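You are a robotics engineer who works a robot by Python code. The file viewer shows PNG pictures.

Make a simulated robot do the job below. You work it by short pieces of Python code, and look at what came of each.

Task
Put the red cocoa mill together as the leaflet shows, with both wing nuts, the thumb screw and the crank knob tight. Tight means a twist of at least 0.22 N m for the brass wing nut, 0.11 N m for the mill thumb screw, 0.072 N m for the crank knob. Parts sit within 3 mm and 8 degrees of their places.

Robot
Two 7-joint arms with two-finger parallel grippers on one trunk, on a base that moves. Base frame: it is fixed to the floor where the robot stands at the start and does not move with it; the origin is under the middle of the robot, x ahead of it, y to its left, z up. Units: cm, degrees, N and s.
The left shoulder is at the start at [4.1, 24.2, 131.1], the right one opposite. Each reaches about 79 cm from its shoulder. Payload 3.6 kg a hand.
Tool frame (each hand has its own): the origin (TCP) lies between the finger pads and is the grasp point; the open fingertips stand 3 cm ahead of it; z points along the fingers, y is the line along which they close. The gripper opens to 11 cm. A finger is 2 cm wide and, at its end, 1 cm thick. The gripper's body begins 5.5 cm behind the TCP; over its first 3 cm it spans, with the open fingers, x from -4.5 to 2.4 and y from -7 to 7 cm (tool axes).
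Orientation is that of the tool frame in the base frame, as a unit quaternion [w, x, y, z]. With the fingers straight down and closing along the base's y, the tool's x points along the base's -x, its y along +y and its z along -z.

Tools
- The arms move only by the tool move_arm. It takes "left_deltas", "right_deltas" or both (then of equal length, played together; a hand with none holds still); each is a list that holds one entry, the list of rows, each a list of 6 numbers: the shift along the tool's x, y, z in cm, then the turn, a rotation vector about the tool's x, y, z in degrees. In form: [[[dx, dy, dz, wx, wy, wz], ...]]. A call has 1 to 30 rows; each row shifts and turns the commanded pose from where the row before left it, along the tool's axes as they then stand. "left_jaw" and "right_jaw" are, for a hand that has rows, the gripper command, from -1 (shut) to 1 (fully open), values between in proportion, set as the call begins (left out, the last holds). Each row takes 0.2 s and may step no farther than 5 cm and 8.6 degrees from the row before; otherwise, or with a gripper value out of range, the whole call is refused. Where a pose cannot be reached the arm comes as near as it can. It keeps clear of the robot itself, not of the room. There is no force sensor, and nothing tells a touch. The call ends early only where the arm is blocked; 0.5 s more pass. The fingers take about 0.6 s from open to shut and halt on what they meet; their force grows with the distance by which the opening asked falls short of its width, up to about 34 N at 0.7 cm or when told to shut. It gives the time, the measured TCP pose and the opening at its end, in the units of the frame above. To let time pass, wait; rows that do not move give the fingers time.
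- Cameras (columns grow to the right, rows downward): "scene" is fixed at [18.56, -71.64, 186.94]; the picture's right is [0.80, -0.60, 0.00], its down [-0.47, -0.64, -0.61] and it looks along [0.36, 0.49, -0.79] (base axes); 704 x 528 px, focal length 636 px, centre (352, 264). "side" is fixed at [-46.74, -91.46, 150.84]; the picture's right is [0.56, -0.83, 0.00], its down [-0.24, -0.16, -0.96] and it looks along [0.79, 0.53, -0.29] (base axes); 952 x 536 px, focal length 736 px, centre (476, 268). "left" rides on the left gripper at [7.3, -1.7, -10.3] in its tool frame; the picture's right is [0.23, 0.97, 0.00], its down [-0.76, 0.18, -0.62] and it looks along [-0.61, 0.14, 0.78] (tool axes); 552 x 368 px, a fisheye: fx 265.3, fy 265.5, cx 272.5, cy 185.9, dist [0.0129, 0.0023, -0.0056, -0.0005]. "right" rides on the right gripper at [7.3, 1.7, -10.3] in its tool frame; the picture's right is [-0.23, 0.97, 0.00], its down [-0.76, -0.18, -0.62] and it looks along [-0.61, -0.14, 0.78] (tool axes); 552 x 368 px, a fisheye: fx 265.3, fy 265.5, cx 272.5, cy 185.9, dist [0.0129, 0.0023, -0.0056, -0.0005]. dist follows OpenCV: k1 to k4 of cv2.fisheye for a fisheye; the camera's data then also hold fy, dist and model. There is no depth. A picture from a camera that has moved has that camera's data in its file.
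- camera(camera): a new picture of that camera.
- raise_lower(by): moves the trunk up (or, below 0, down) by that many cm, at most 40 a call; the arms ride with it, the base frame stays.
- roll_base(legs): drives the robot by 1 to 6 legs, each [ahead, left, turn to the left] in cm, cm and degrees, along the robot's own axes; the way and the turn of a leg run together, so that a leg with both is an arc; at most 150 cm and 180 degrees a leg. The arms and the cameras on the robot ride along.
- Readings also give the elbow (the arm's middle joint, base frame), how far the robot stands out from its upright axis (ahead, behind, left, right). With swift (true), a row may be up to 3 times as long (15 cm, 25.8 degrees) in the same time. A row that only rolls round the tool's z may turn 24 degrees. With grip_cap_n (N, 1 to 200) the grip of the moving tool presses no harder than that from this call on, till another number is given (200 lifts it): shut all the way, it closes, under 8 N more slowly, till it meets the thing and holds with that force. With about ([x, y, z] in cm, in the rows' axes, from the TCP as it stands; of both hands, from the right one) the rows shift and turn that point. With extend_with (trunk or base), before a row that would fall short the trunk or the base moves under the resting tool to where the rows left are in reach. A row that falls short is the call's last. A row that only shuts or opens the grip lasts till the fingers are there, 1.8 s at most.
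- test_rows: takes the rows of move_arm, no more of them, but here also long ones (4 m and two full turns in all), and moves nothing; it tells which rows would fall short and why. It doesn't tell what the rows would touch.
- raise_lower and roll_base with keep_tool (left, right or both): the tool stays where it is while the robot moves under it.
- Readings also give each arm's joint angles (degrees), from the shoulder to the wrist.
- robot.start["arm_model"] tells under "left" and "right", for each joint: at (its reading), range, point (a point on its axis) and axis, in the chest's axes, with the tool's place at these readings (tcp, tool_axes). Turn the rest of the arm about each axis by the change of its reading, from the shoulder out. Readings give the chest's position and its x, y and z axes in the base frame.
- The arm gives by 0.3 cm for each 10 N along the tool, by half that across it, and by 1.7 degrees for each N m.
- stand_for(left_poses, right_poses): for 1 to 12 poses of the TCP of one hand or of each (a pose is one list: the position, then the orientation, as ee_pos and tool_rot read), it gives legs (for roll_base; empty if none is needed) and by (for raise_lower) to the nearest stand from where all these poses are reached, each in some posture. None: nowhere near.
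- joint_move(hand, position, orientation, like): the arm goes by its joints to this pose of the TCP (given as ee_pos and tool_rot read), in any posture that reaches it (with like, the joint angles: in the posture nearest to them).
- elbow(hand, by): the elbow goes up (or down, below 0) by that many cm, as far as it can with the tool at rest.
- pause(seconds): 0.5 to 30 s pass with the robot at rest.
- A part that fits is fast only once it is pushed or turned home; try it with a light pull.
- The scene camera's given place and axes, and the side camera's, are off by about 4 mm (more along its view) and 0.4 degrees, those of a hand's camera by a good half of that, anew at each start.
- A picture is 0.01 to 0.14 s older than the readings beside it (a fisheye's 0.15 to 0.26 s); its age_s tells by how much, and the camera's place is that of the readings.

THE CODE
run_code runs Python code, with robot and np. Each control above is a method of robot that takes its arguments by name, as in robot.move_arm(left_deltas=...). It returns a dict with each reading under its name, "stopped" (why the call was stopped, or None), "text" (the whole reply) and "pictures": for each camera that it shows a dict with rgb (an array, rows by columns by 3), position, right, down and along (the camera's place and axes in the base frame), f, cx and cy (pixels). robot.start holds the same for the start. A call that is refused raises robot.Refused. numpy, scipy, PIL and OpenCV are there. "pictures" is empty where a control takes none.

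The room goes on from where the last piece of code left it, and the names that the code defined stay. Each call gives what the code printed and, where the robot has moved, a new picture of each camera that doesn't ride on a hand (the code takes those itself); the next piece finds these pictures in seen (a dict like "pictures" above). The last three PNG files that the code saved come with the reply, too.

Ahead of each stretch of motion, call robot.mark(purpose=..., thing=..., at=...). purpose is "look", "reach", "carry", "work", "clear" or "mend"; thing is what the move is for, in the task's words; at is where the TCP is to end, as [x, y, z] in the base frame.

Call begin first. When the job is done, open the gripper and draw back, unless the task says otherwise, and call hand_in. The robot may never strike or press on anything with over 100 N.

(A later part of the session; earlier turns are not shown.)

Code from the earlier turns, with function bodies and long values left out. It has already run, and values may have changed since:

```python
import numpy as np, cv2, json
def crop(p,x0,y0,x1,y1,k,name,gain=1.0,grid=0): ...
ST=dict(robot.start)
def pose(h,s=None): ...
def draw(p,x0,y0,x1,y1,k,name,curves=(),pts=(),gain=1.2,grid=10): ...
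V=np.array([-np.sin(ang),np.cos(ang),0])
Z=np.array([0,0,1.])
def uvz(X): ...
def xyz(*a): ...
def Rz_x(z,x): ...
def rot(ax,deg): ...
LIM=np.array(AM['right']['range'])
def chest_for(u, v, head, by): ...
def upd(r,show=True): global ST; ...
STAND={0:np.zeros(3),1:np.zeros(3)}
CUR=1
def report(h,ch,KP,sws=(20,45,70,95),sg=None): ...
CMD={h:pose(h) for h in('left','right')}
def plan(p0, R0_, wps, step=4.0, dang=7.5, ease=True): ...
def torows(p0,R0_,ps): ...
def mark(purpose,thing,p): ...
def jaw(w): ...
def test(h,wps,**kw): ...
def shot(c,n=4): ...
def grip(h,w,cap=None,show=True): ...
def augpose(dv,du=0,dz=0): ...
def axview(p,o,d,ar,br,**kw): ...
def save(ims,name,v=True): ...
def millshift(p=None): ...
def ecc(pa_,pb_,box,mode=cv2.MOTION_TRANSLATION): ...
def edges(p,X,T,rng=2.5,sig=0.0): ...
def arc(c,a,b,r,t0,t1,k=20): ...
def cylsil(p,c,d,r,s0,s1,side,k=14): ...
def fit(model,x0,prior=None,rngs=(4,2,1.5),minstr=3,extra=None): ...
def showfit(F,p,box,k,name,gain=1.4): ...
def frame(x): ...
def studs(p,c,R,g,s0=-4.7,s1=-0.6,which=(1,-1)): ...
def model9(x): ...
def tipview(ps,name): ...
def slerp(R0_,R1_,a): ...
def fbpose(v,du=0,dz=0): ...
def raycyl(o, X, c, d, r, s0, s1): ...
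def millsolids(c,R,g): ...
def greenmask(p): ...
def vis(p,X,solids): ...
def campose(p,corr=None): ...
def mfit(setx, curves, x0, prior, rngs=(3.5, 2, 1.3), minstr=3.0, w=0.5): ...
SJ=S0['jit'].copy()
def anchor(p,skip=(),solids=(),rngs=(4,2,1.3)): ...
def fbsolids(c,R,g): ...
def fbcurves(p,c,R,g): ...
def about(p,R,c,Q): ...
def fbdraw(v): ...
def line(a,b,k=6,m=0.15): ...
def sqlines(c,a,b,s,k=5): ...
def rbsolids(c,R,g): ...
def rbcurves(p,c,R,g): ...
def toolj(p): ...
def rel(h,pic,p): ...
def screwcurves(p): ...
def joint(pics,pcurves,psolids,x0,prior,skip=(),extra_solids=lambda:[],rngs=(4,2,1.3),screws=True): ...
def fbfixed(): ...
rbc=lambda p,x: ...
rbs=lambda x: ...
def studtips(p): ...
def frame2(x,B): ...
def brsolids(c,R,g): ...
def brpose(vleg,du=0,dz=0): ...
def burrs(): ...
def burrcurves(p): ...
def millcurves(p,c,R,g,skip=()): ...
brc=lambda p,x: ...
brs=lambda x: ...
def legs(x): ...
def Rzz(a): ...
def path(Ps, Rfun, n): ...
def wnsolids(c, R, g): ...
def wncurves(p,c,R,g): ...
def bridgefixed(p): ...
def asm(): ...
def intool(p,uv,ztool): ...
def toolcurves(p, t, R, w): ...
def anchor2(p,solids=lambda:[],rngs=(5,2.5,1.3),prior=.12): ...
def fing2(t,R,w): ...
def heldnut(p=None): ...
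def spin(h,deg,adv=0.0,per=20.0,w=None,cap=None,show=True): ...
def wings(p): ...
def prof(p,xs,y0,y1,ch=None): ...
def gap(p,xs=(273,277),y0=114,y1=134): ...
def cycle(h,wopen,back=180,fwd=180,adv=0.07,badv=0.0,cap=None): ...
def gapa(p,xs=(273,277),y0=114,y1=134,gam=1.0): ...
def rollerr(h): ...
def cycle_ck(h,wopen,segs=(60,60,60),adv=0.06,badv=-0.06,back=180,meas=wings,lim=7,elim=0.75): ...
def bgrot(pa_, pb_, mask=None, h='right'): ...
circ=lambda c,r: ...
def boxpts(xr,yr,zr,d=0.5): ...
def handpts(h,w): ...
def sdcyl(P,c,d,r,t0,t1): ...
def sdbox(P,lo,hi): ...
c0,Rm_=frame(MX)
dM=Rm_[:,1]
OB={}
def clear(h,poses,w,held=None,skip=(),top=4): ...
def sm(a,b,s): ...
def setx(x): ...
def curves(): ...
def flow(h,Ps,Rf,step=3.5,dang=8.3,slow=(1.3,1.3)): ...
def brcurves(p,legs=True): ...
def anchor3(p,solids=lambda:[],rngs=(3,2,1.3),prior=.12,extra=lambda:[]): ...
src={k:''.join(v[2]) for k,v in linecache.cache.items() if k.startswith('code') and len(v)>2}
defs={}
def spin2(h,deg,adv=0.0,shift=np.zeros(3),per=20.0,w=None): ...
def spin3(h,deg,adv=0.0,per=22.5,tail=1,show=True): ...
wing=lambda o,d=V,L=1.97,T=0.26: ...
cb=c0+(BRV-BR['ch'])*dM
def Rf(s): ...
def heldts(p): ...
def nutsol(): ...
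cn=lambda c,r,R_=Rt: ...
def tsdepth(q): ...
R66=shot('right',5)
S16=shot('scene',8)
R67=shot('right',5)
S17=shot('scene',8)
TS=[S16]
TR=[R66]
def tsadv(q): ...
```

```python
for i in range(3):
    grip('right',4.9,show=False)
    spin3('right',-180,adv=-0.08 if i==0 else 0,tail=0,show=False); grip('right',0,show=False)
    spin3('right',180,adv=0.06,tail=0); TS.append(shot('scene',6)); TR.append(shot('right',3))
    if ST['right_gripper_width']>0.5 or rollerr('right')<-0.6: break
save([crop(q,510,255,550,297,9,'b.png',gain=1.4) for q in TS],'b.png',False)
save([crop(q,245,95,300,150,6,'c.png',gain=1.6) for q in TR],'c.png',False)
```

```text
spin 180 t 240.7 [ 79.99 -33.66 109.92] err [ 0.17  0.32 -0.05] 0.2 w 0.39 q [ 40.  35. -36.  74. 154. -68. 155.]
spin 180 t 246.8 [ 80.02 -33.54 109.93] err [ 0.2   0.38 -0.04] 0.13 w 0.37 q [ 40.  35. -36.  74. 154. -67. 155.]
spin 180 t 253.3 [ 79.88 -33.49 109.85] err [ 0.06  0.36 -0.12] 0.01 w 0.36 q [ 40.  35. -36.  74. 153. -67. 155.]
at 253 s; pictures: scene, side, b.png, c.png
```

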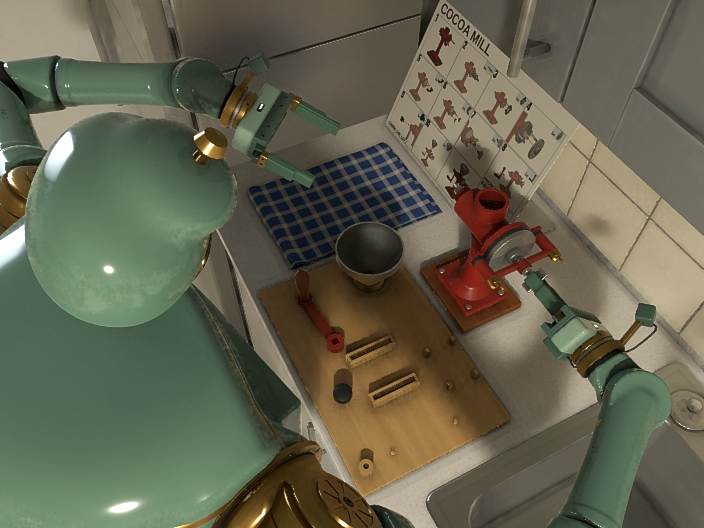

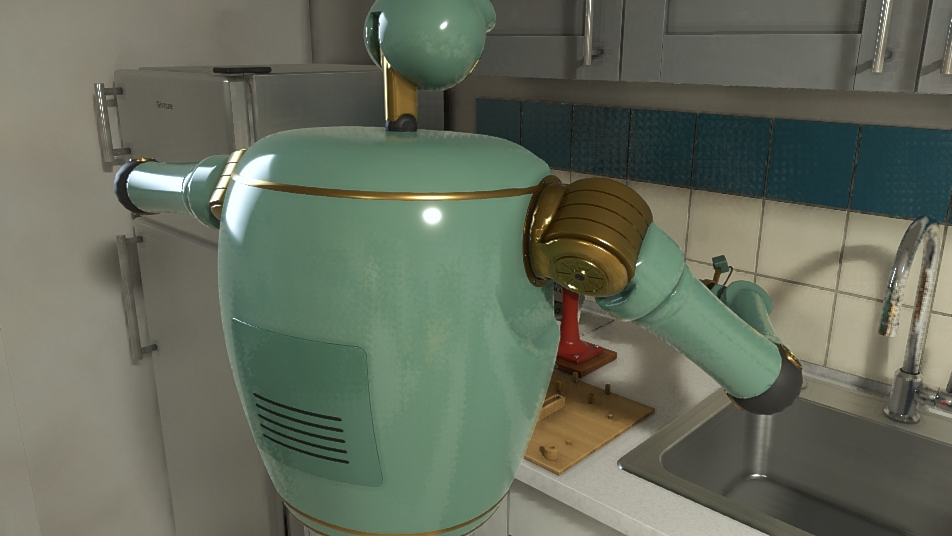

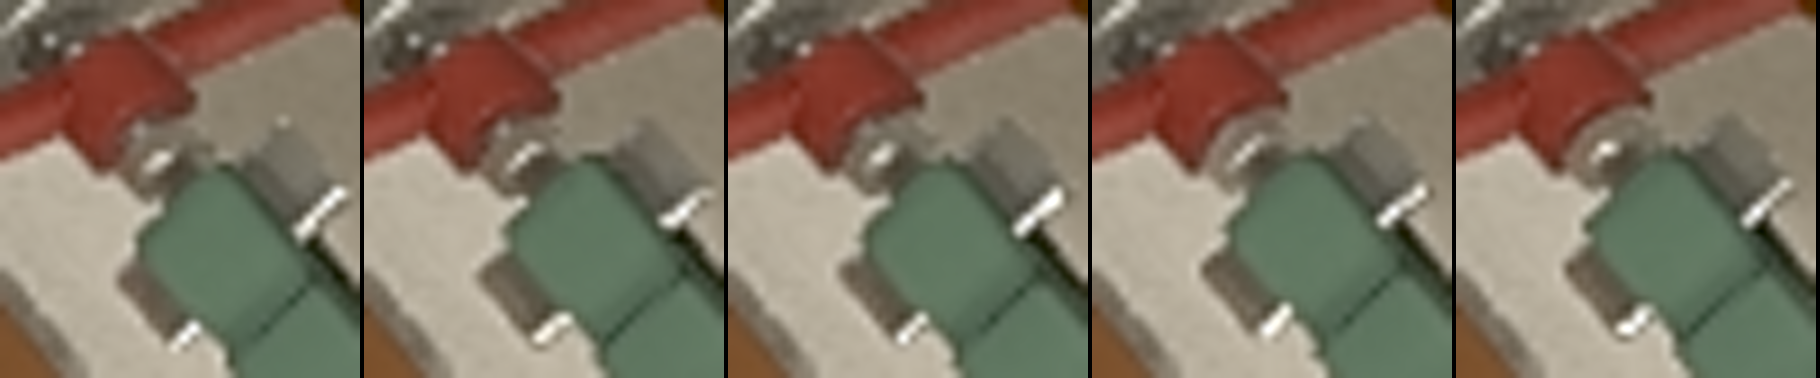

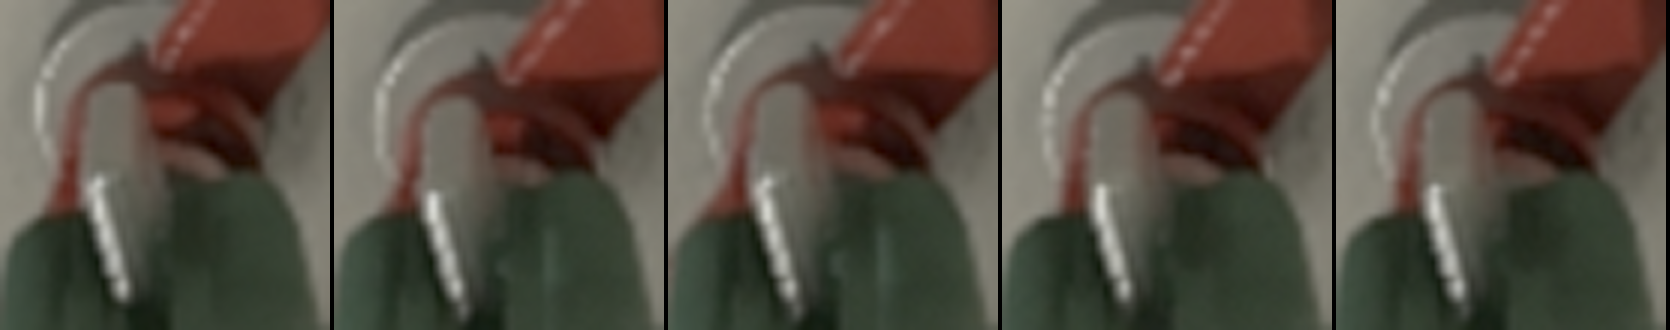

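```python
def cyc_w(h,wopen,cap,segs=(60,60,60),adv=0.05,badv=0.0,dw=0.12):
    grip(h,wopen,show=False); spin3(h,-180,adv=badv,tail=0,show=False); grip(h,0,cap=cap,show=False)
    w0=ST[h+'_gripper_width']; print('gripped',w0,rollerr(h),ST['clock']); out=[shot(h,2)]
    for s in segs:
        spin3(h,s,adv=adv*s/180,per=20,tail=0,show=False); out.append(shot(h,3)); w=ST[h+'_gripper_width']; e=rollerr(h)
        print('  +',s,'w',w,'rollerr',e,uvz(pose(h)[0]),'j7',round(ST[h+'_joint angles'][6]),'t',ST['clock'])
        if w>w0+dw or e<-0.75: return out,True
    return out,False
for i in range(4):
    out,st=cyc_w('right',4.9,20,badv=-0.08 if i==0 else 0)
    if st: break
save([crop(q,235,85,315,200,5,'b.png',gain=1.6) for q in out],'b.png',False)
```

```text
gripped 0.4 0.09 257.8
  + 60 w 0.39 rollerr -0.16 [ 79.92 -33.51 109.89] j7 52 t 258.8
  + 60 w 0.39 rollerr 0.05 [ 79.92 -33.49 109.9 ] j7 104 t 259.8
  + 60 w 0.39 rollerr 0.52 [ 79.83 -33.36 109.91] j7 156 t 260.9
gripped 0.37 -0.08 266.1
  + 60 w 0.41 rollerr 0.16 [ 79.73 -33.58 109.93] j7 52 t 267.3
  + 60 w 0.41 rollerr 0.42 [ 79.73 -33.55 110.05] j7 105 t 268.4
  + 60 w 0.41 rollerr 0.36 [ 79.95 -33.51 109.93] j7 156 t 269.5
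gripped 0.41 0.02 274.8
  + 60 w 0.5 rollerr -0.82 [ 79.77 -33.45 109.85] j7 52 t 276.1
at 276 s; pictures: scene, side, b.png
```

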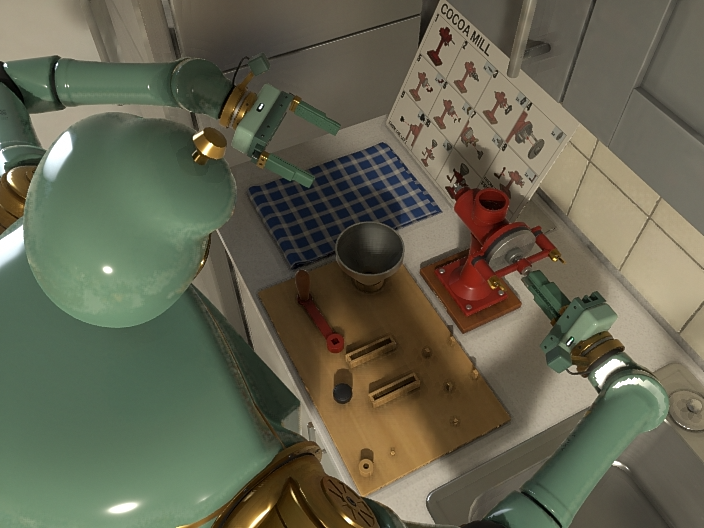

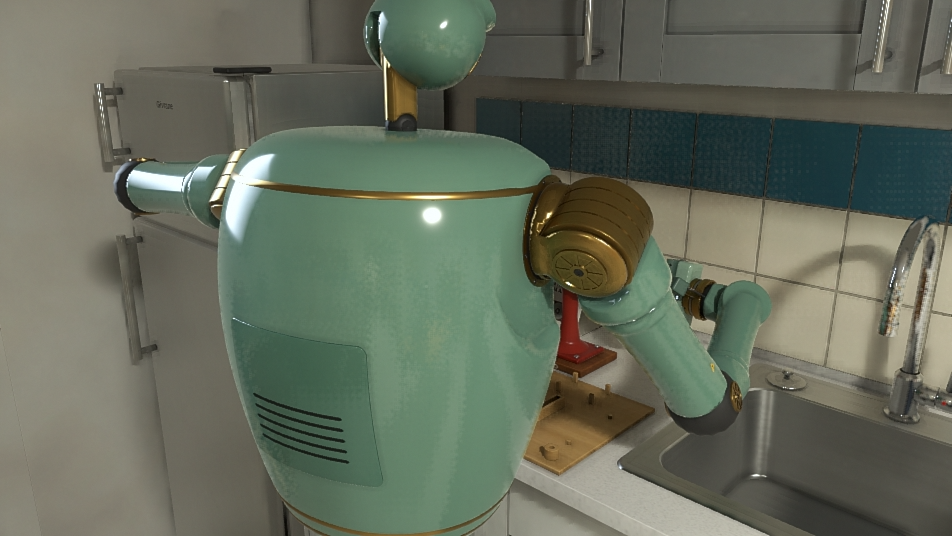

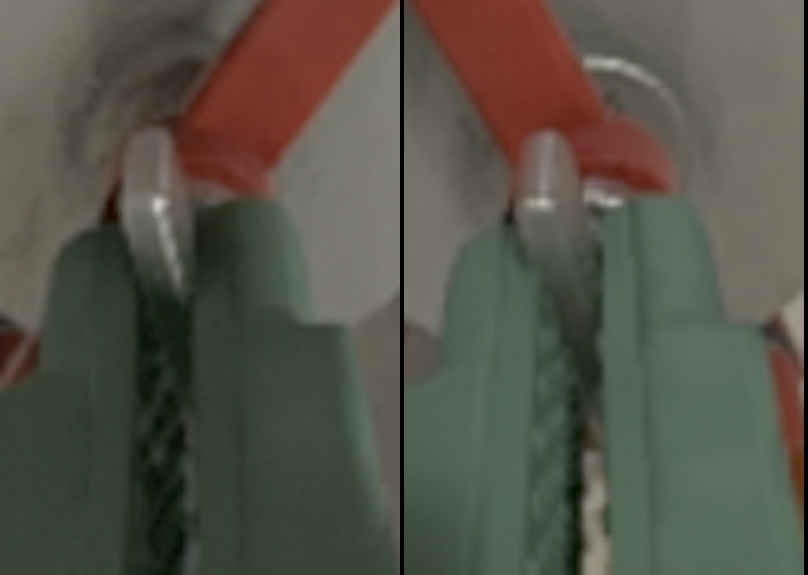

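```python
spin3('right',10,per=5,tail=1)
q=shot('right',4); S18=shot('scene',8)
save([crop(q,235,85,315,200,6,'b.png',gain=1.6),crop(S18,505,252,555,302,13,'b.png',gain=1.4)],'b.png',False)
```

```text
spin 10 t 276.9 [ 79.8  -33.5  110.07] err [-0.02  0.32  0.1 ] -0.91 w 0.85 q [ 33.  20. -10.  74. 134. -85.  60.]
at 277 s; pictures: scene, side, b.png
```

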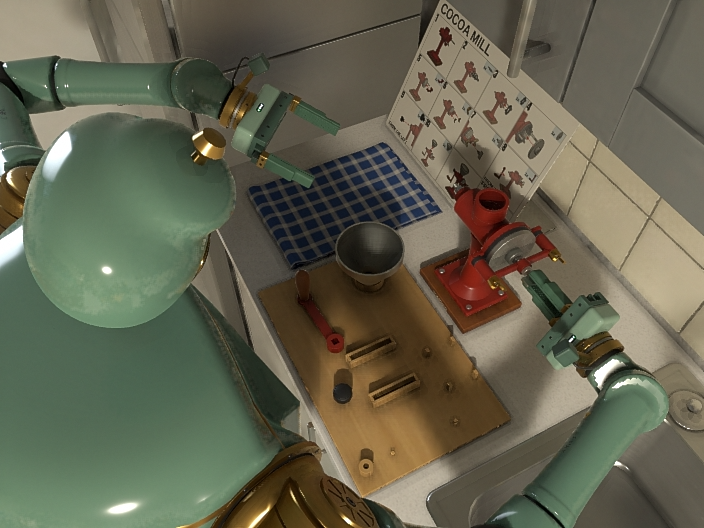

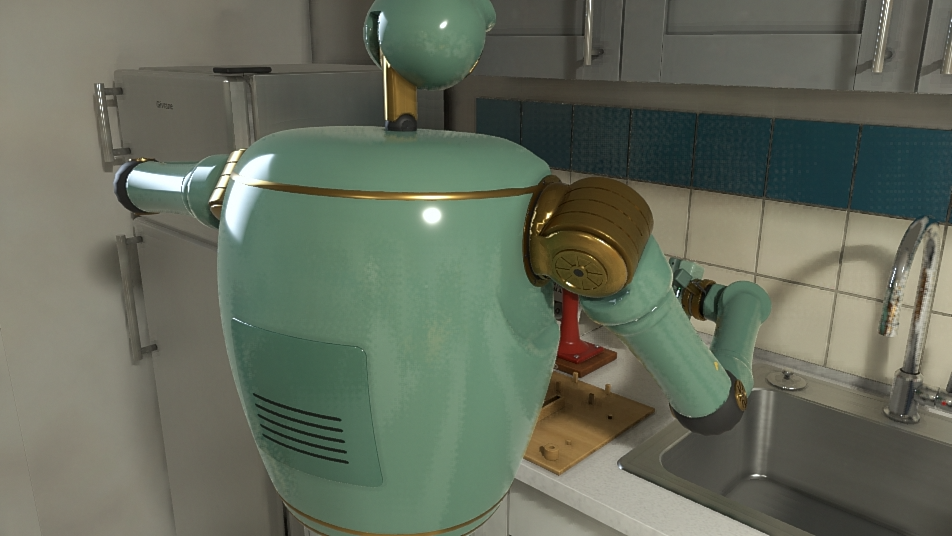

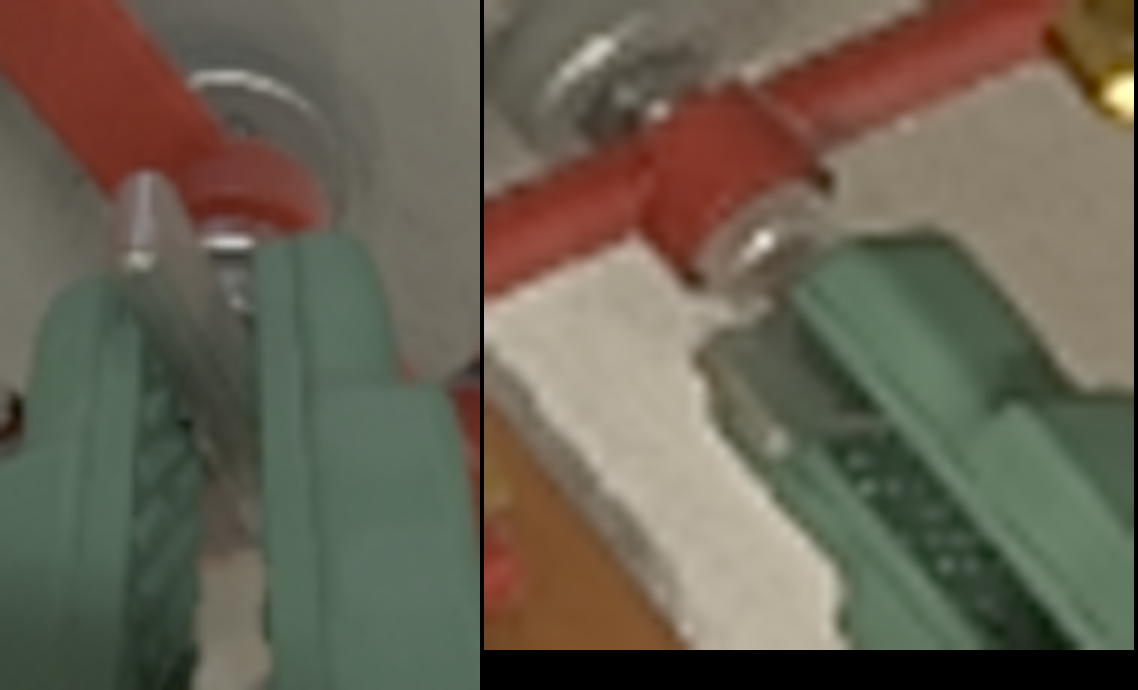

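```python
mark('clear','mill thumb screw',CMD['right'][0]-5*V)
grip('right',4.9,cap=200); print(rollerr('right'))
OB['ts']=[(cb,dM,0.9,-1.2,0),(cb,dM,2.05,-2.8,-1.1)]
for n in('report','ikall','chest_for','chest','fk2','go2','jmove'): print(defs[n][-1][1])
print(STAND,CUR); print(defs['campose'][-1][1])
print({k:v for k,v in ST.items() if 'base' in k or 'stand' in k or 'chest' in k})
```

```text
grip 4.83 [ 79.8  -33.44 109.86] None t 277.5
0.06
{0: array([-0.01, -0.05, -0.09]), 1: array([0., 0., 0.])} 1
{'stands out': [58.0, 30.6, 61.7, 40.9], 'chest position': [19.18, -35.84, 131.29], 'chest axes': [[0.9939, 0.0938, -0.0588], [-0.094, 0.9956, -0.0001], [0.0586, 0.0056, 0.9983]]}
at 278 s; pictures: scene, side
```

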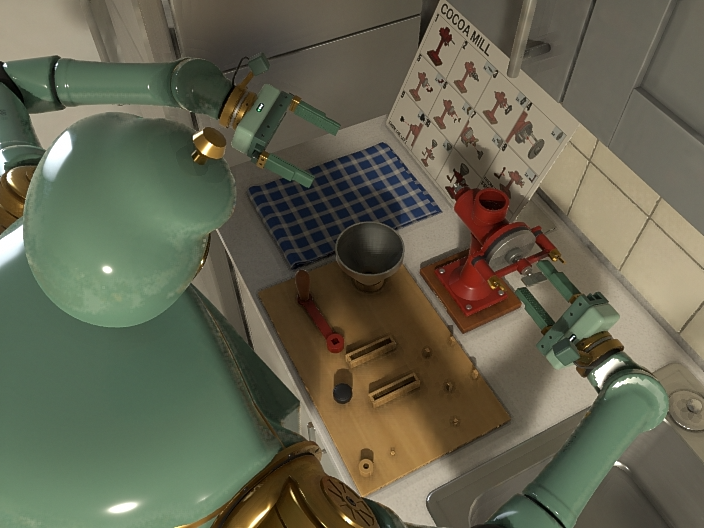

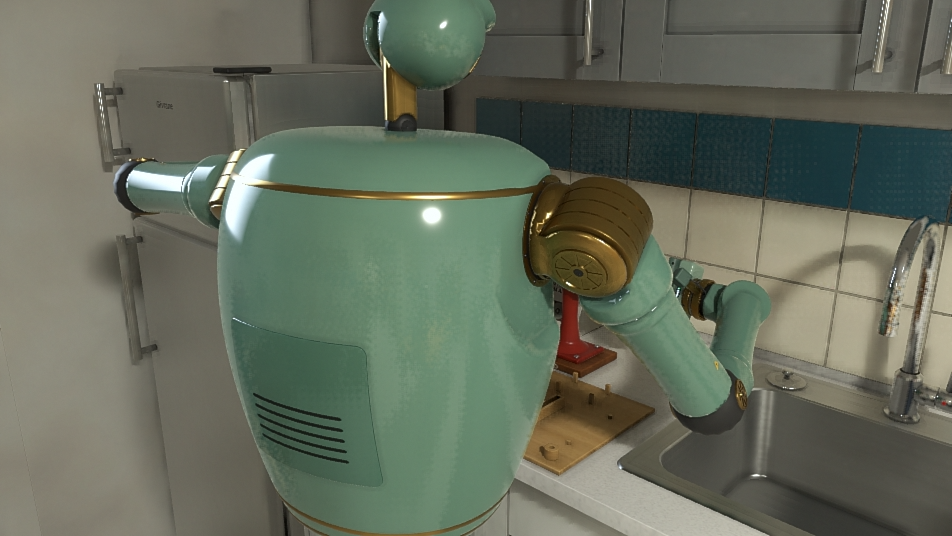

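```python
Rc_pick=Rz_x(-Z,-V); RL=rot(Z,-0.13)@Rz_x(-V,Z)
KP={'crankpre':(xyz(52.82,-18.5,99.5),Rc_pick),'crank':(xyz(52.82,-18.5,94.9),Rc_pick),
    'sqpre':(c0+20*dM,RL),'sq':(c0+15.7*dM,RL),
    'knobpre':(xyz(49.53,-27.76,100),Rz_x(-Z,-V)),'knob':(xyz(49.53,-27.76,96),Rz_x(-Z,-V)),
    'knobon':(c0+18.5*dM,RL)}
print(LIM.T)
for st_ in ((22.9,-12,-15,0),(22.9,-18,-15,0)):
    print('==',st_); report('left',chest_for(*st_),KP,(30,55,80))
```

```text
[[ -66.  -23. -147.    2. -164. -164. -172.]
 [ 170.  147.  147.  144.  164.  164.  172.]]
== (22.9, -12, -15, 0)
crankpre 
    55 [  52.   15.  -75.  116. -178.  138.  -38.] [ 58.   9. 111.] -14
    55 [  52.   15.  -75.  116.  107. -138. -113.] [ 58.   9. 111.] 26
    80 [  73.   17.  -95.  116. -147.  108.   -9.] [ 63.   9. 120.] 17
    80 [  73.   17.  -95.  116.  102. -108. -120.] [ 63.   9. 120.] 28
crank 
    30 [ 30.   8. -59. 111. 143. 155. -72.] [ 49.   8. 104.] 9
    30 [  30.    8.  -59.  111.   96. -155. -119.] [ 49.   8. 104.] 9
    55 [  49.   16.  -78.  111. -177.  128.  -34.] [ 56.  10. 110.] -13
    55 [  49.   16.  -78.  111.   94. -128. -123.] [ 56.  10. 110.] 33
    80 [  69.   16.  -99.  111. -149.  102.   -8.] [ 62.   9. 118.] 15
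    80 [  69.   16.  -99.  111.   94. -102. -125.] [ 62.   9. 118.] 33
sqpre 
    30 [  30.   27.   -6.   74.  -92.   92. -107.] [ 52.  20. 107.] 50
    30 [ 30.  27.  -6.  74. 143. -92. 128.] [ 52.  20. 107.] 21
    55 [  35.   41.  -29.   74.  -63.   76. -111.] [ 53.  25. 112.] 61
    55 [ 35.  41. -29.  74. 160. -76. 112.] [ 53.  25. 112.] 4
    80 [  50.   52.  -61.   74.  -33.   67. -123.] [ 55.  28. 117.] 49
    80 [  50.   52.  -61.   74. -176.  -67.   93.] [ 55.  28. 117.] -12
sq 
    30 [  32.   25.  -11.   75.  -91.   85. -104.] [ 52.  18. 107.] 48
    30 [ 32.  25. -11.  75. 139. -85. 126.] [ 52.  18. 107.] 25
    55 [  39.   38.  -35.   75.  -61.   70. -108.] [ 54.  23. 112.] 61
    55 [ 39.  38. -35.  75. 157. -70. 110.] [ 54.  23. 112.] 7
    80 [  54.   48.  -66.   75.  -29.   61. -122.] [ 57.  26. 117.] 50
    80 [  54.   48.  -66.   75. -177.  -61.   90.] [ 57.  26. 117.] -13
knobpre 
    30 [ 39.  -8. -65. 100. 133. 170. -77.] [ 50.  -1. 107.] -6
    30 [  39.   -8.  -65.  100.  114. -170.  -95.] [ 50.  -1. 107.] -6
    55 [  57.   -2.  -80.  100. -175.  134.  -30.] [ 57.  -0. 113.] -11
    55 [  57.   -2.  -80.  100.  104. -134. -111.] [ 57.  -0. 113.] 21
    80 [  75.   -2.  -96.  100. -143.  106.   -5.] [ 61.  -1. 121.] 21
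    80 [  75.   -2.  -96.  100.  105. -106. -118.] [ 61.  -1. 121.] 21
knob 
    30 [ 37.  -6. -67.  97. 149. 149. -59.] [ 49.  -0. 106.] 15
    30 [  37.   -6.  -67.   97.   92. -149. -117.] [ 49.  -0. 106.] 15
    55 [  54.   -2.  -83.   97. -173.  125.  -27.] [ 56.   0. 112.] -9
    55 [  54.   -2.  -83.   97.   95. -125. -119.] [ 56.   0. 112.] 21
    80 [  72.   -2. -100.   97. -144.  101.   -4.] [ 60.  -1. 119.] 20
    80 [  72.   -2. -100.   97.   99. -101. -122.] [ 60.  -1. 119.] 21
knobon 
    30 [  31.   27.   -8.   75.  -92.   90. -106.] [ 52.  19. 107.] 50
    30 [ 31.  27.  -8.  75. 141. -90. 127.] [ 52.  19. 107.] 23
    55 [  37.   40.  -31.   75.  -63.   74. -110.] [ 53.  25. 112.] 62
    55 [ 37.  40. -31.  75. 159. -74. 111.] [ 53.  25. 112.] 5
    80 [  52.   50.  -63.   75.  -32.   65. -123.] [ 56.  27. 117.] 49
    80 [  52.   50.  -63.   75. -177.  -65.   92.] [ 56.  27. 117.] -13
== (22.9, -18, -15, 0)
crankpre 
    55 [ 47.  25. -71. 126. 178. 141. -42.] [ 56.   9. 111.] -14
    55 [  47.   25.  -71.  126.  108. -141. -113.] [ 56.   9. 111.] 18
    80 [  71.   28.  -95.  126. -150.  109.  -11.] [ 62.   9. 120.] 14
    80 [  71.   28.  -95.  126.  100. -109. -121.] [ 62.   9. 120.] 18
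crank 
    30 [ 23.  17. -53. 121. 137. 161. -82.] [ 47.   8. 103.] 3
    30 [  23.   17.  -53.  121.  101. -161. -118.] [ 47.   8. 103.] 3
    55 [ 43.  26. -74. 121. 180. 130. -38.] [ 55.  10. 109.] -16
    55 [  43.   26.  -74.  121.   94. -130. -124.] [ 55.  10. 109.] 23
    80 [  67.   27.  -99.  121. -153.  103.  -10.] [ 61.   9. 118.] 11
    80 [  67.   27.  -99.  121.   91. -103. -126.] [ 61.   9. 118.] 23
sqpre 
    30 [  29.   31.    0.   71.  -95.  103. -113.] [ 51.  16. 108.] 54
    30 [  29.   31.    0.   71.  149. -103.  131.] [ 51.  16. 108.] 15
    55 [  32.   44.  -22.   71.  -67.   87. -116.] [ 52.  21. 112.] 56
    55 [ 32.  44. -22.  71. 164. -87. 115.] [ 52.  21. 112.] 0
    80 [  45.   55.  -53.   71.  -38.   78. -126.] [ 54.  24. 118.] 46
    80 [  45.   55.  -53.   71. -174.  -78.   98.] [ 54.  24. 118.] -10
sq 
    30 [  30.   28.   -4.   74.  -93.   95. -108.] [ 51.  15. 108.] 51
    30 [ 30.  28.  -4.  74. 144. -95. 129.] [ 51.  15. 108.] 20
    55 [  34.   42.  -27.   74.  -64.   79. -112.] [ 53.  20. 112.] 60
    55 [ 34.  42. -27.  74. 161. -79. 113.] [ 53.  20. 112.] 3
    80 [  49.   53.  -59.   74.  -35.   70. -124.] [ 55.  23. 118.] 48
    80 [  49.   53.  -59.   74. -176.  -70.   95.] [ 55.  23. 118.] -12
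knobpre 
    55 [  54.    8.  -79.  114. -178.  138.  -31.] [ 57.  -1. 112.] -14
    55 [  54.    8.  -79.  114.  107. -138. -106.] [ 57.  -1. 112.] 26
    80 [  74.    8.  -97.  114. -146.  108.   -3.] [ 62.  -2. 121.] 18
    80 [  74.    8.  -97.  114.  104. -108. -114.] [ 62.  -2. 121.] 30
knob 
    30 [ 32.   3. -65. 110. 141. 159. -68.] [ 49.  -1. 104.] 5
    30 [  32.    3.  -65.  110.  101. -159. -109.] [ 49.  -1. 104.] 5
    55 [  51.    9.  -82.  110. -176.  129.  -28.] [ 56.  -0. 110.] -12
    55 [  51.    9.  -82.  110.   97. -129. -115.] [ 56.  -0. 110.] 32
    80 [  71.    8. -101.  110. -148.  103.   -2.] [ 62.  -2. 119.] 16
    80 [  71.    8. -101.  110.   96. -103. -118.] [ 62.  -2. 119.] 31
knobon 
    30 [  29.   30.   -1.   72.  -94.  100. -111.] [ 51.  15. 108.] 53
    30 [  29.   30.   -1.   72.  147. -100.  130.] [ 51.  15. 108.] 17
    55 [  33.   44.  -24.   72.  -66.   84. -114.] [ 52.  21. 112.] 58
    55 [ 33.  44. -24.  72. 163. -84. 114.] [ 52.  21. 112.] 1
    80 [  47.   55.  -55.   72.  -37.   75. -125.] [ 54.  24. 118.] 47
    80 [  47.   55.  -55.   72. -175.  -75.   97.] [ 54.  24. 118.] -11
at 278 s; pictures: none, as the robot has not moved
```

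```python
for k in sorted(src,key=lambda s:int(s[4:])):
    for ln in src[k].split('\n'):
        if 'roll_base' in ln and int(k[4:])<103: print(k,ln[:300])
for st_ in ((22.9,-23,-15,0),(22.9,-25,-15,0)):
    print('==',st_); report('left',chest_for(*st_),KP,(30,55,80,100),sg=1)
L20=shot('left',4); F=anchor2(L20,prior=.3)
S20=shot('scene',4); S20['jit']=SJ.copy(); D20=shot('side',4)
fr=[[xyz(u,31,z) for u,z in((40,91),(100,91),(100,150),(40,150),(40,91))]]
lf=[[xyz(88,-14,91),xyz(88,28,91),xyz(98,28,120),xyz(98,-14,120),xyz(88,-14,91)]]
def dens(c,n=12): return [a+(b-a)*s for a,b in zip(c,c[1:]) for s in np.linspace(0,1,n)]
a=draw(S20,0,0,704,400,1.4,'a.png',curves=[dens(c) for c in fr+lf],grid=0); b=draw(D20,0,0,600,400,1.4,'a.png',curves=[dens(c) for c in fr],grid=0)
save([a,b],'a.png',False)
```

```text
code13 r=upd(robot.roll_base(legs=[[float(tgt[0]),float(tgt[1]),5.5]])); print(r['text'])
== (22.9, -23, -15, 0)
crankpre 
    55 [ 41.  34. -65. 133. 176. 143. -48.] [ 54.   9. 110.] -12
    80 [  68.   38.  -93.  133. -153.  110.  -15.] [ 61.   9. 120.] 11
    100 [  89.   34. -115.  133. -137.   87.    3.] [ 64.   7. 128.] 11
crank 
    30 [ 16.  23. -46. 128. 134. 164. -90.] [ 44.   7. 103.] 0
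    55 [ 37.  34. -68. 128. 177. 131. -44.] [ 53.  10. 109.] -13
    80 [  63.   37.  -97.  128. -157.  104.  -14.] [ 60.   9. 117.] 7
    100 [  84.   32. -118.  128. -143.   83.    5.] [ 63.   6. 125.] 16
sqpre 
    30 [  29.   33.    5.   66.  -99.  112. -119.] [ 51.  13. 109.] 52
    55 [  31.   46.  -18.   66.  -70.   97. -121.] [ 51.  17. 113.] 51
    80 [  42.   58.  -48.   66.  -43.   88. -130.] [ 53.  20. 118.] 42
    100 [  61.   62.  -82.   66.  -23.   86. -141.] [ 54.  21. 122.] 31
sq 
    30 [  29.   31.    1.   71.  -96.  104. -114.] [ 51.  11. 108.] 54
    55 [  32.   45.  -22.   71.  -67.   88. -116.] [ 52.  16. 112.] 56
    80 [  45.   56.  -53.   71.  -39.   79. -127.] [ 53.  19. 118.] 45
    100 [  64.   60.  -86.   71.  -17.   78. -139.] [ 55.  20. 122.] 33
knobpre 
    55 [ 51.  16. -77. 123. 179. 141. -34.] [ 57.  -1. 111.] -15
    80 [  73.   17.  -97.  123. -148.  109.   -3.] [ 63.  -2. 120.] 16
    100 [  90.   13. -112.  123. -131.   86.   13.] [ 64.  -5. 128.] 21
knob 
    30 [ 28.  11. -62. 120. 133. 168. -78.] [ 48.  -1. 103.] -4
    55 [  48.   17.  -81.  120. -179.  132.  -30.] [ 56.  -0. 110.] -15
    80 [  70.   17. -101.  120. -151.  104.   -2.] [ 62.  -2. 118.] 13
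    100 [  86.   12. -116.  120. -135.   83.   15.] [ 64.  -5. 126.] 24
knobon 
    30 [  29.   33.    4.   68.  -98.  109. -117.] [ 51.  12. 109.] 55
    55 [  31.   46.  -19.   68.  -69.   94. -119.] [ 51.  17. 112.] 53
    80 [  43.   57.  -50.   68.  -42.   85. -129.] [ 53.  20. 118.] 43
    100 [  62.   61.  -83.   68.  -21.   83. -140.] [ 55.  20. 122.] 32
== (22.9, -25, -15, 0)
crankpre 
    55 [ 38.  37. -62. 136. 175. 144. -51.] [ 53.   9. 110.] -11
    80 [  66.   42.  -92.  136. -154.  111.  -17.] [ 60.  10. 119.] 8
    100 [  89.   38. -115.  136. -139.   87.    2.] [ 63.   7. 128.] 8
crank 
    30 [ 13.  24. -42. 131. 133. 164. -94.] [ 43.   6. 103.] 0
    55 [ 33.  38. -65. 131. 176. 131. -47.] [ 51.  10. 109.] -12
    80 [  61.   42.  -95.  131. -158.  104.  -16.] [ 59.  10. 117.] 6
    100 [  83.   36. -119.  131. -145.   84.    3.] [ 63.   6. 125.] 13
sqpre 
    30 [  29.   35.    6.   64. -101.  116. -122.] [ 51.  11. 109.] 48
    55 [  31.   47.  -16.   64.  -72.  101. -123.] [ 51.  16. 113.] 49
    80 [  41.   58.  -46.   64.  -45.   92. -132.] [ 52.  18. 118.] 40
    100 [  60.   63.  -80.   64.  -25.   90. -142.] [ 54.  19. 122.] 30
sq 
    30 [  29.   32.    3.   69.  -97.  108. -116.] [ 51.  10. 108.] 55
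    55 [  31.   46.  -20.   69.  -69.   92. -118.] [ 51.  15. 112.] 54
    80 [  43.   57.  -50.   69.  -41.   83. -128.] [ 53.  18. 118.] 44
    100 [  63.   61.  -84.   69.  -20.   81. -140.] [ 55.  18. 122.] 32
knobpre 
    55 [ 50.  20. -77. 127. 178. 143. -35.] [ 57.  -1. 111.] -14
    80 [  73.   21.  -97.  127. -150.  110.   -3.] [ 63.  -2. 120.] 14
    100 [  90.   16. -113.  127. -133.   87.   14.] [ 64.  -5. 128.] 17
knob 
    30 [ 26.  14. -60. 123. 129. 171. -83.] [ 47.  -1. 103.] -7
    55 [ 47.  21. -80. 123. 180. 133. -31.] [ 56.  -0. 109.] -16
    80 [  69.   21. -101.  123. -153.  105.   -2.] [ 62.  -2. 118.] 11
    100 [  86.   15. -117.  123. -137.   83.   15.] [ 64.  -5. 126.] 21
knobon 
    30 [  29.   34.    5.   66.  -99.  113. -120.] [ 51.  11. 109.] 51
    55 [  31.   47.  -17.   66.  -71.   98. -121.] [ 51.  15. 113.] 51
    80 [  42.   58.  -48.   66.  -44.   89. -130.] [ 52.  18. 118.] 42
    100 [  61.   62.  -81.   66.  -23.   87. -141.] [ 54.  19. 122.] 31
anchor left [ 0.09  0.13 -0.05 -0.06 -0.05  0.05] [0.07 0.07 0.05 0.09 0.09 0.08] tool [ 57.82   0.11 120.15] z [ 37.46 -37.58 -21.64]
at 278 s; pictures: a.png
```

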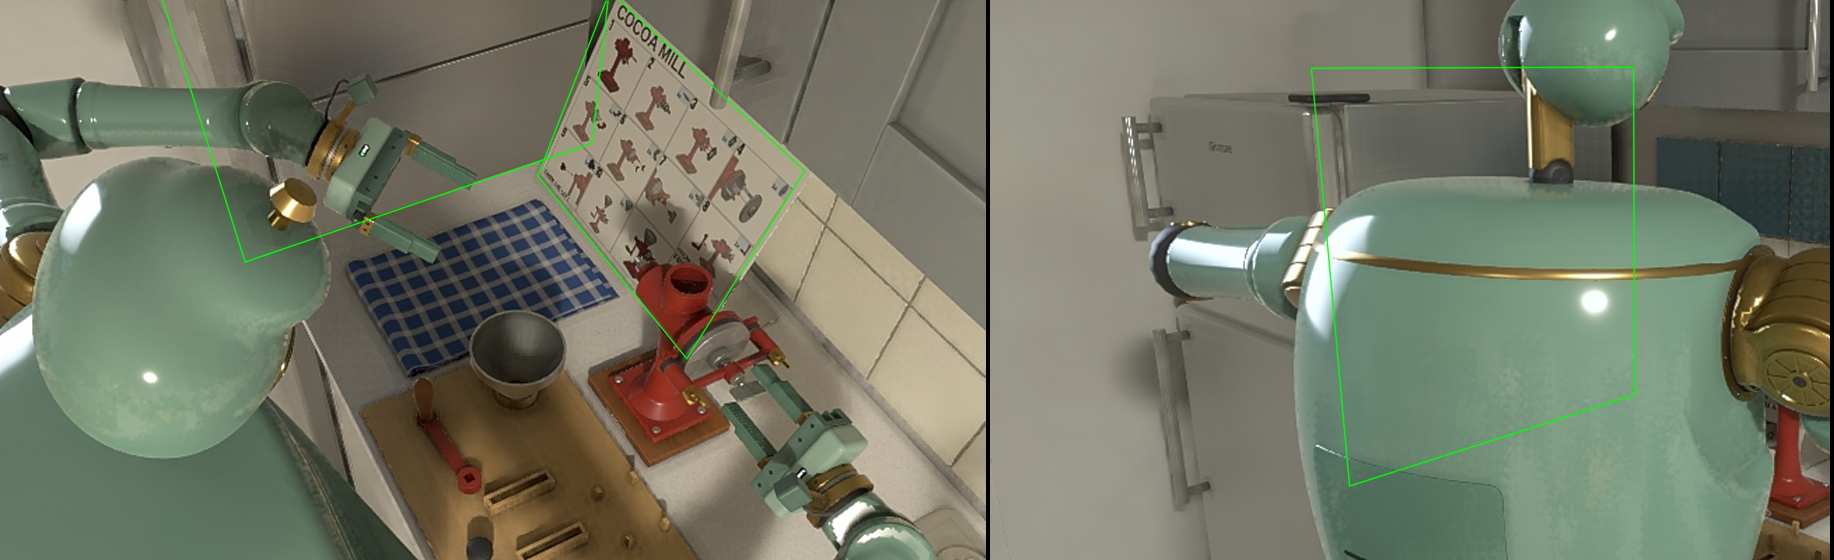

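```python
B0=(xyz(22.9,-32.7,0),15.0); B1=(xyz(22.9,-22.0,0),-15.0)
def ride(p,R,s):
    # pose that rides with the base from B0 (s=0) to B1 (s=1)
    Q=rot(Z,(B1[1]-B0[1])*s); b=B0[0]+(B1[0]-B0[0])*s; return b+Q@(p-B0[0]),Q@R
Q=rot(Z,30); pl1=xyz(52.82,-18.5,102.0)
plA=B0[0]+Q@(pl1-B1[0]); RlA=Q@Rc_pick; print(uvz(plA),uvz(ST['left_elbow']),uvz(ST['right_elbow']))
p0,R0_=CMD['left']
WL=flow('left',[p0,xyz(55,-7,113),xyz(49,-12.5,105.5),plA],lambda s:slerp(R0_,RlA,np.clip(s/0.9,0,1)))
print(len(WL),clear('left',WL,8,top=4)); print(test('left',WL,dang=8.55))
pr0,Rr0=CMD['right']; prA=pr0-7*V
print(clear('left',[ride(plA,RlA,s) for s in np.linspace(0,1,11)],4.6)); print(clear('right',[ride(prA,Rr0,s) for s in np.linspace(0,1,11)],4.9))
print(uvz(ride(prA,Rr0,1)[0]),[uvz(ride(np.array(ST['right_elbow']),Rr0,s)[0]) for s in (0.5,1)])
```

```text
[ 47.06 -14.71 102.  ] [ 18.66  22.75 128.6 ] [ 52.44 -60.86 106.93]
11 [((1.99, 9), ('finger', 'crank')), ((5.13, 7), ('finger', 'hopper')), ((7.4, 10), ('finger', 'board')), ((7.86, 10), ('block', 'crank'))]
every row is in reach
[((3.97, 1), ('finger', 'crank')), ((5.46, 7), ('finger', 'hopper')), ((5.66, 10), ('finger', 'racks')), ((7.38, 7), ('block', 'hopper'))]
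[((5.91, 0), ('finger', 'ts')), ((7.4, 0), ('finger', 'nut1')), ((7.44, 0), ('finger', 'nut2')), ((8.79, 0), ('finger', 'mill'))]
[ 68.14 -57.5  109.97] [array([ 44.15, -62.2 , 106.93]), array([ 34.41, -61.16, 106.93])]
at 278 s; pictures: scene, side
```

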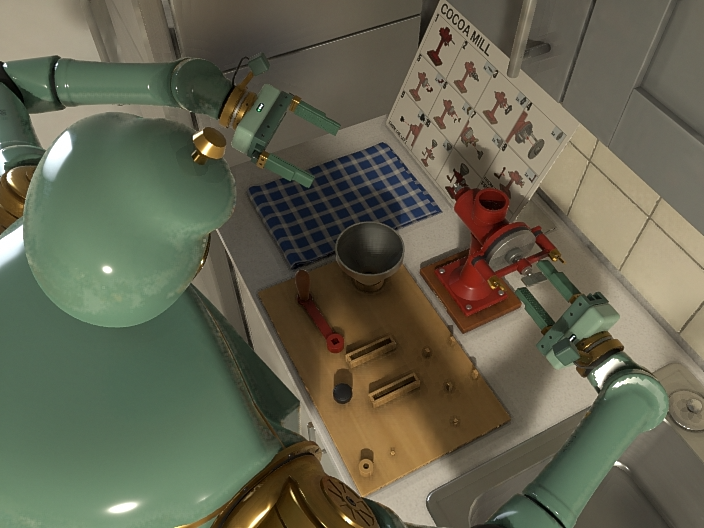

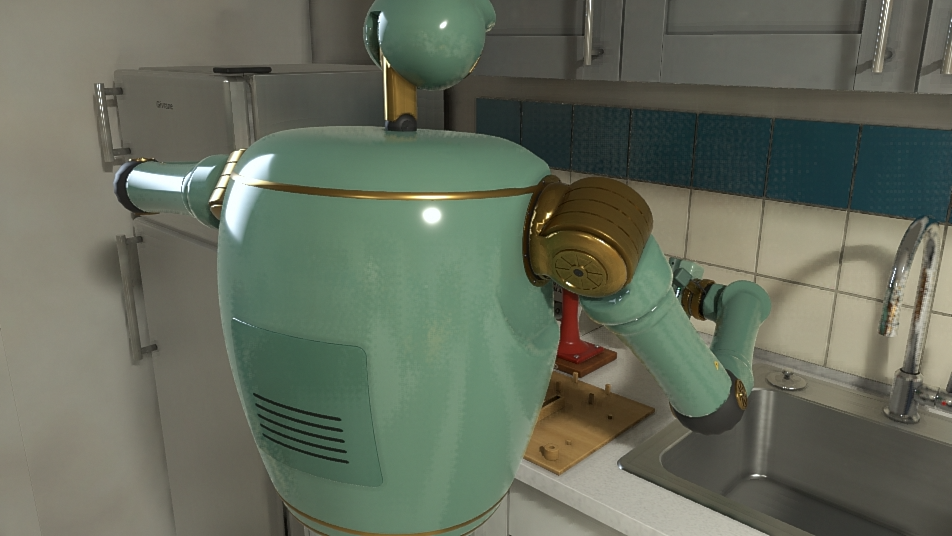

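```python
def go_both(WL,WR,wL=None,wR=None,dang=8.55,dry=False):
    a={}; P={'left':plan(*CMD['left'],WL,dang=dang),'right':plan(*CMD['right'],WR,dang=dang)}; n=max(len(v) for v in P.values())
    for h,w in(('left',wL),('right',wR)):
        P[h]+= [P[h][-1]]*(n-len(P[h])); a[h+'_deltas']=[torows(*CMD[h],P[h])]
    tx=robot.test_rows(**a)['text']
    if dry or 'short' in tx: print(tx); return False
    for h,w in(('left',wL),('right',wR)):
        if w is not None: a[h+'_jaw']=jaw(w)
    r=upd(robot.move_arm(**a))
    for h in P: CMD[h]=P[h][-1]
    if r['stopped'] or 'short' in r['text']:
        print('!!',r['text'][:600])
        for h in P: CMD[h]=pose(h)
        return False
    return True
pl1=xyz(52.82,-18.5,102.6); plA=B0[0]+Q@(pl1-B1[0])
p0,R0_=CMD['left']
WL=flow('left',[p0,xyz(54,-9,113.5),xyz(48.3,-14,106),plA],lambda s:slerp(R0_,RlA,np.clip(s/0.9,0,1)))
print(clear('left',WL,5.5,top=2))
WR=flow('right',[pr0,pr0-3.5*V,prA],lambda s:Rr0,step=1.6)
mark('reach','crank',xyz(52.82,-18.5,95))
if go_both(WL,WR,wL=4.6):
    b0=np.array(ST['robot x, y, heading']); print(b0)
```

```text
[((3.66, 9), ('finger', 'crank')), ((7.39, 7), ('finger', 'hopper'))]
right [ 79.64 -40.24 110.21] z [ 0.01  1.   -0.  ] x [-0.91  0.    0.42] w 4.83 q [ 30.  28.  -7.  74. 143. -91.  62.] el [ 51. -65. 108.]
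left [ 46.86 -14.81 102.82] z [ 0. -0. -1.] x [ 0.5  -0.87  0.  ] w 4.65 q [  79.   35.  -97.  134. -143.  106.   -9.] el [ 42.  14. 124.]
t 280.2 stopped None chest [ 24.84 -32.2  131.33]
[ 17.21 -35.97   5.3 ]
at 280 s; pictures: scene, side
```

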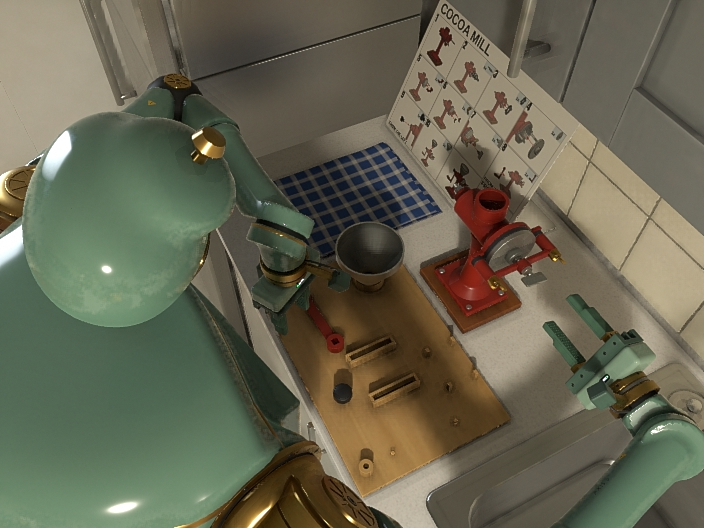

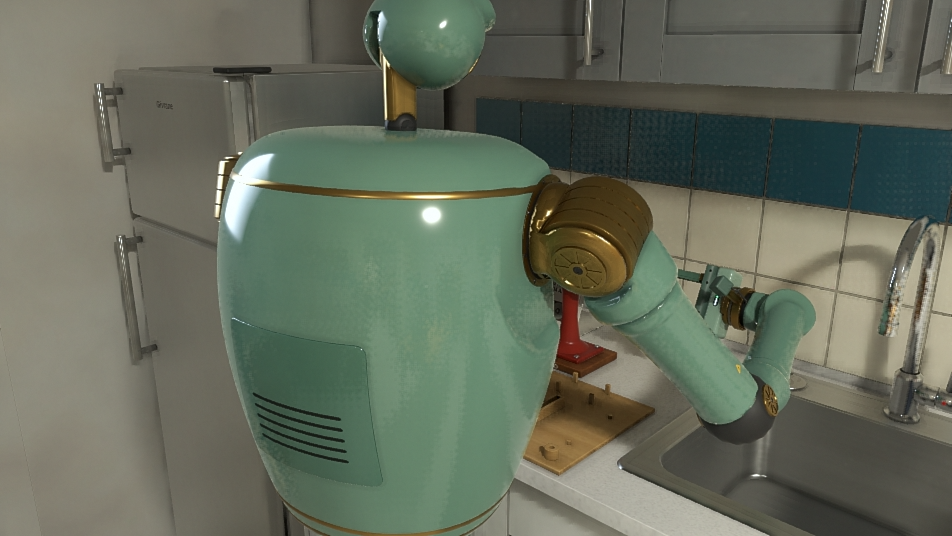

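```python
L21=shot('left',4); R70=shot('right',4)
r=upd(robot.roll_base(legs=[[0.0,10.82,-30.0]])); print(r['text'][:700])
b1=np.array(ST['robot x, y, heading']); Qb=rot(Z,b1[2]-b0[2])
for h in CMD:
    p,R=CMD[h]; CMD[h]=(np.r_[b1[:2],0]+Qb@(p-np.r_[b0[:2],0]),Qb@R); print(h,uvz(CMD[h][0]),uvz(pose(h)[0]-CMD[h][0]))
print(uvz(np.r_[b1[:2],0]),b1[2]+9.5)
STAND[2]=np.zeros(3); CUR=2
L22=shot('left',5); R71=shot('right',5)
save([crop(L22,0,0,552,368,1.7,'a.png',gain=1.2),crop(R71,0,0,552,368,1.7,'a.png',gain=1.2)],'a.png',False)
```

```text
right [ 67.94 -57.71 110.02] z [0.52 0.86 0.  ] x [-0.78  0.47  0.42] w 4.83 q [ 30.  28.  -7.  74. 143. -91.  62.] el [ 31. -64. 108.]
left [ 52.77 -18.97 102.68] z [ 0. -0. -1.] x [-0.02 -1.    0.  ] w 4.65 q [  79.   36.  -97.  134. -143.  106.   -9.] el [ 63.   8. 124.]
t 282.2 stopped None chest [ 24.95 -22.67 131.27]
clock: 282.2
left_ee_pos: [48.92, -27.42, 102.68]
left_tool_rot: [0.0, -0.64, 0.768, -0.001]
left_gripper_width: 4.65
left_joint angles: [78.7, 35.5, -96.9, 134.2, -142.9, 105.8, -8.7]
left_elbow: [63.31, -2.25, 124.0]
right_ee_pos: [57.48, -68.13, 110.02]
right_tool_rot: [0.095, 0.383, 0.594, 0.701]
right_gripper_width: 4.83
right_joint angles: [30.3, 27.7, -7.2, 74.5, 142.7, -90.7, 62.1]
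right_elbow: [19.89, -68.35, 107.62]
trunk travel left (down, up): [-42.6, 33.7]
robot x, y, heading: [18.98, -25.67, -25.5]
stands out: [56.1, 32.6, 46.2, 45.7]
chest position: [20.87, -26.48, 131.27]
chest axes: [[0.9021, -0.4274, -0.0589], [0.4282, 0.9037, 0.0006], [0.053, -0.0257, 0.9983]]
left [ 52.88 -19.15 102.6 ] [-0.11  0.18  0.08]
right [ 67.65 -58.36 109.97] [0.29 0.65 0.05]
[ 22.96 -22.19   0.  ] -16.0
at 282 s; pictures: scene, side, a.png
```

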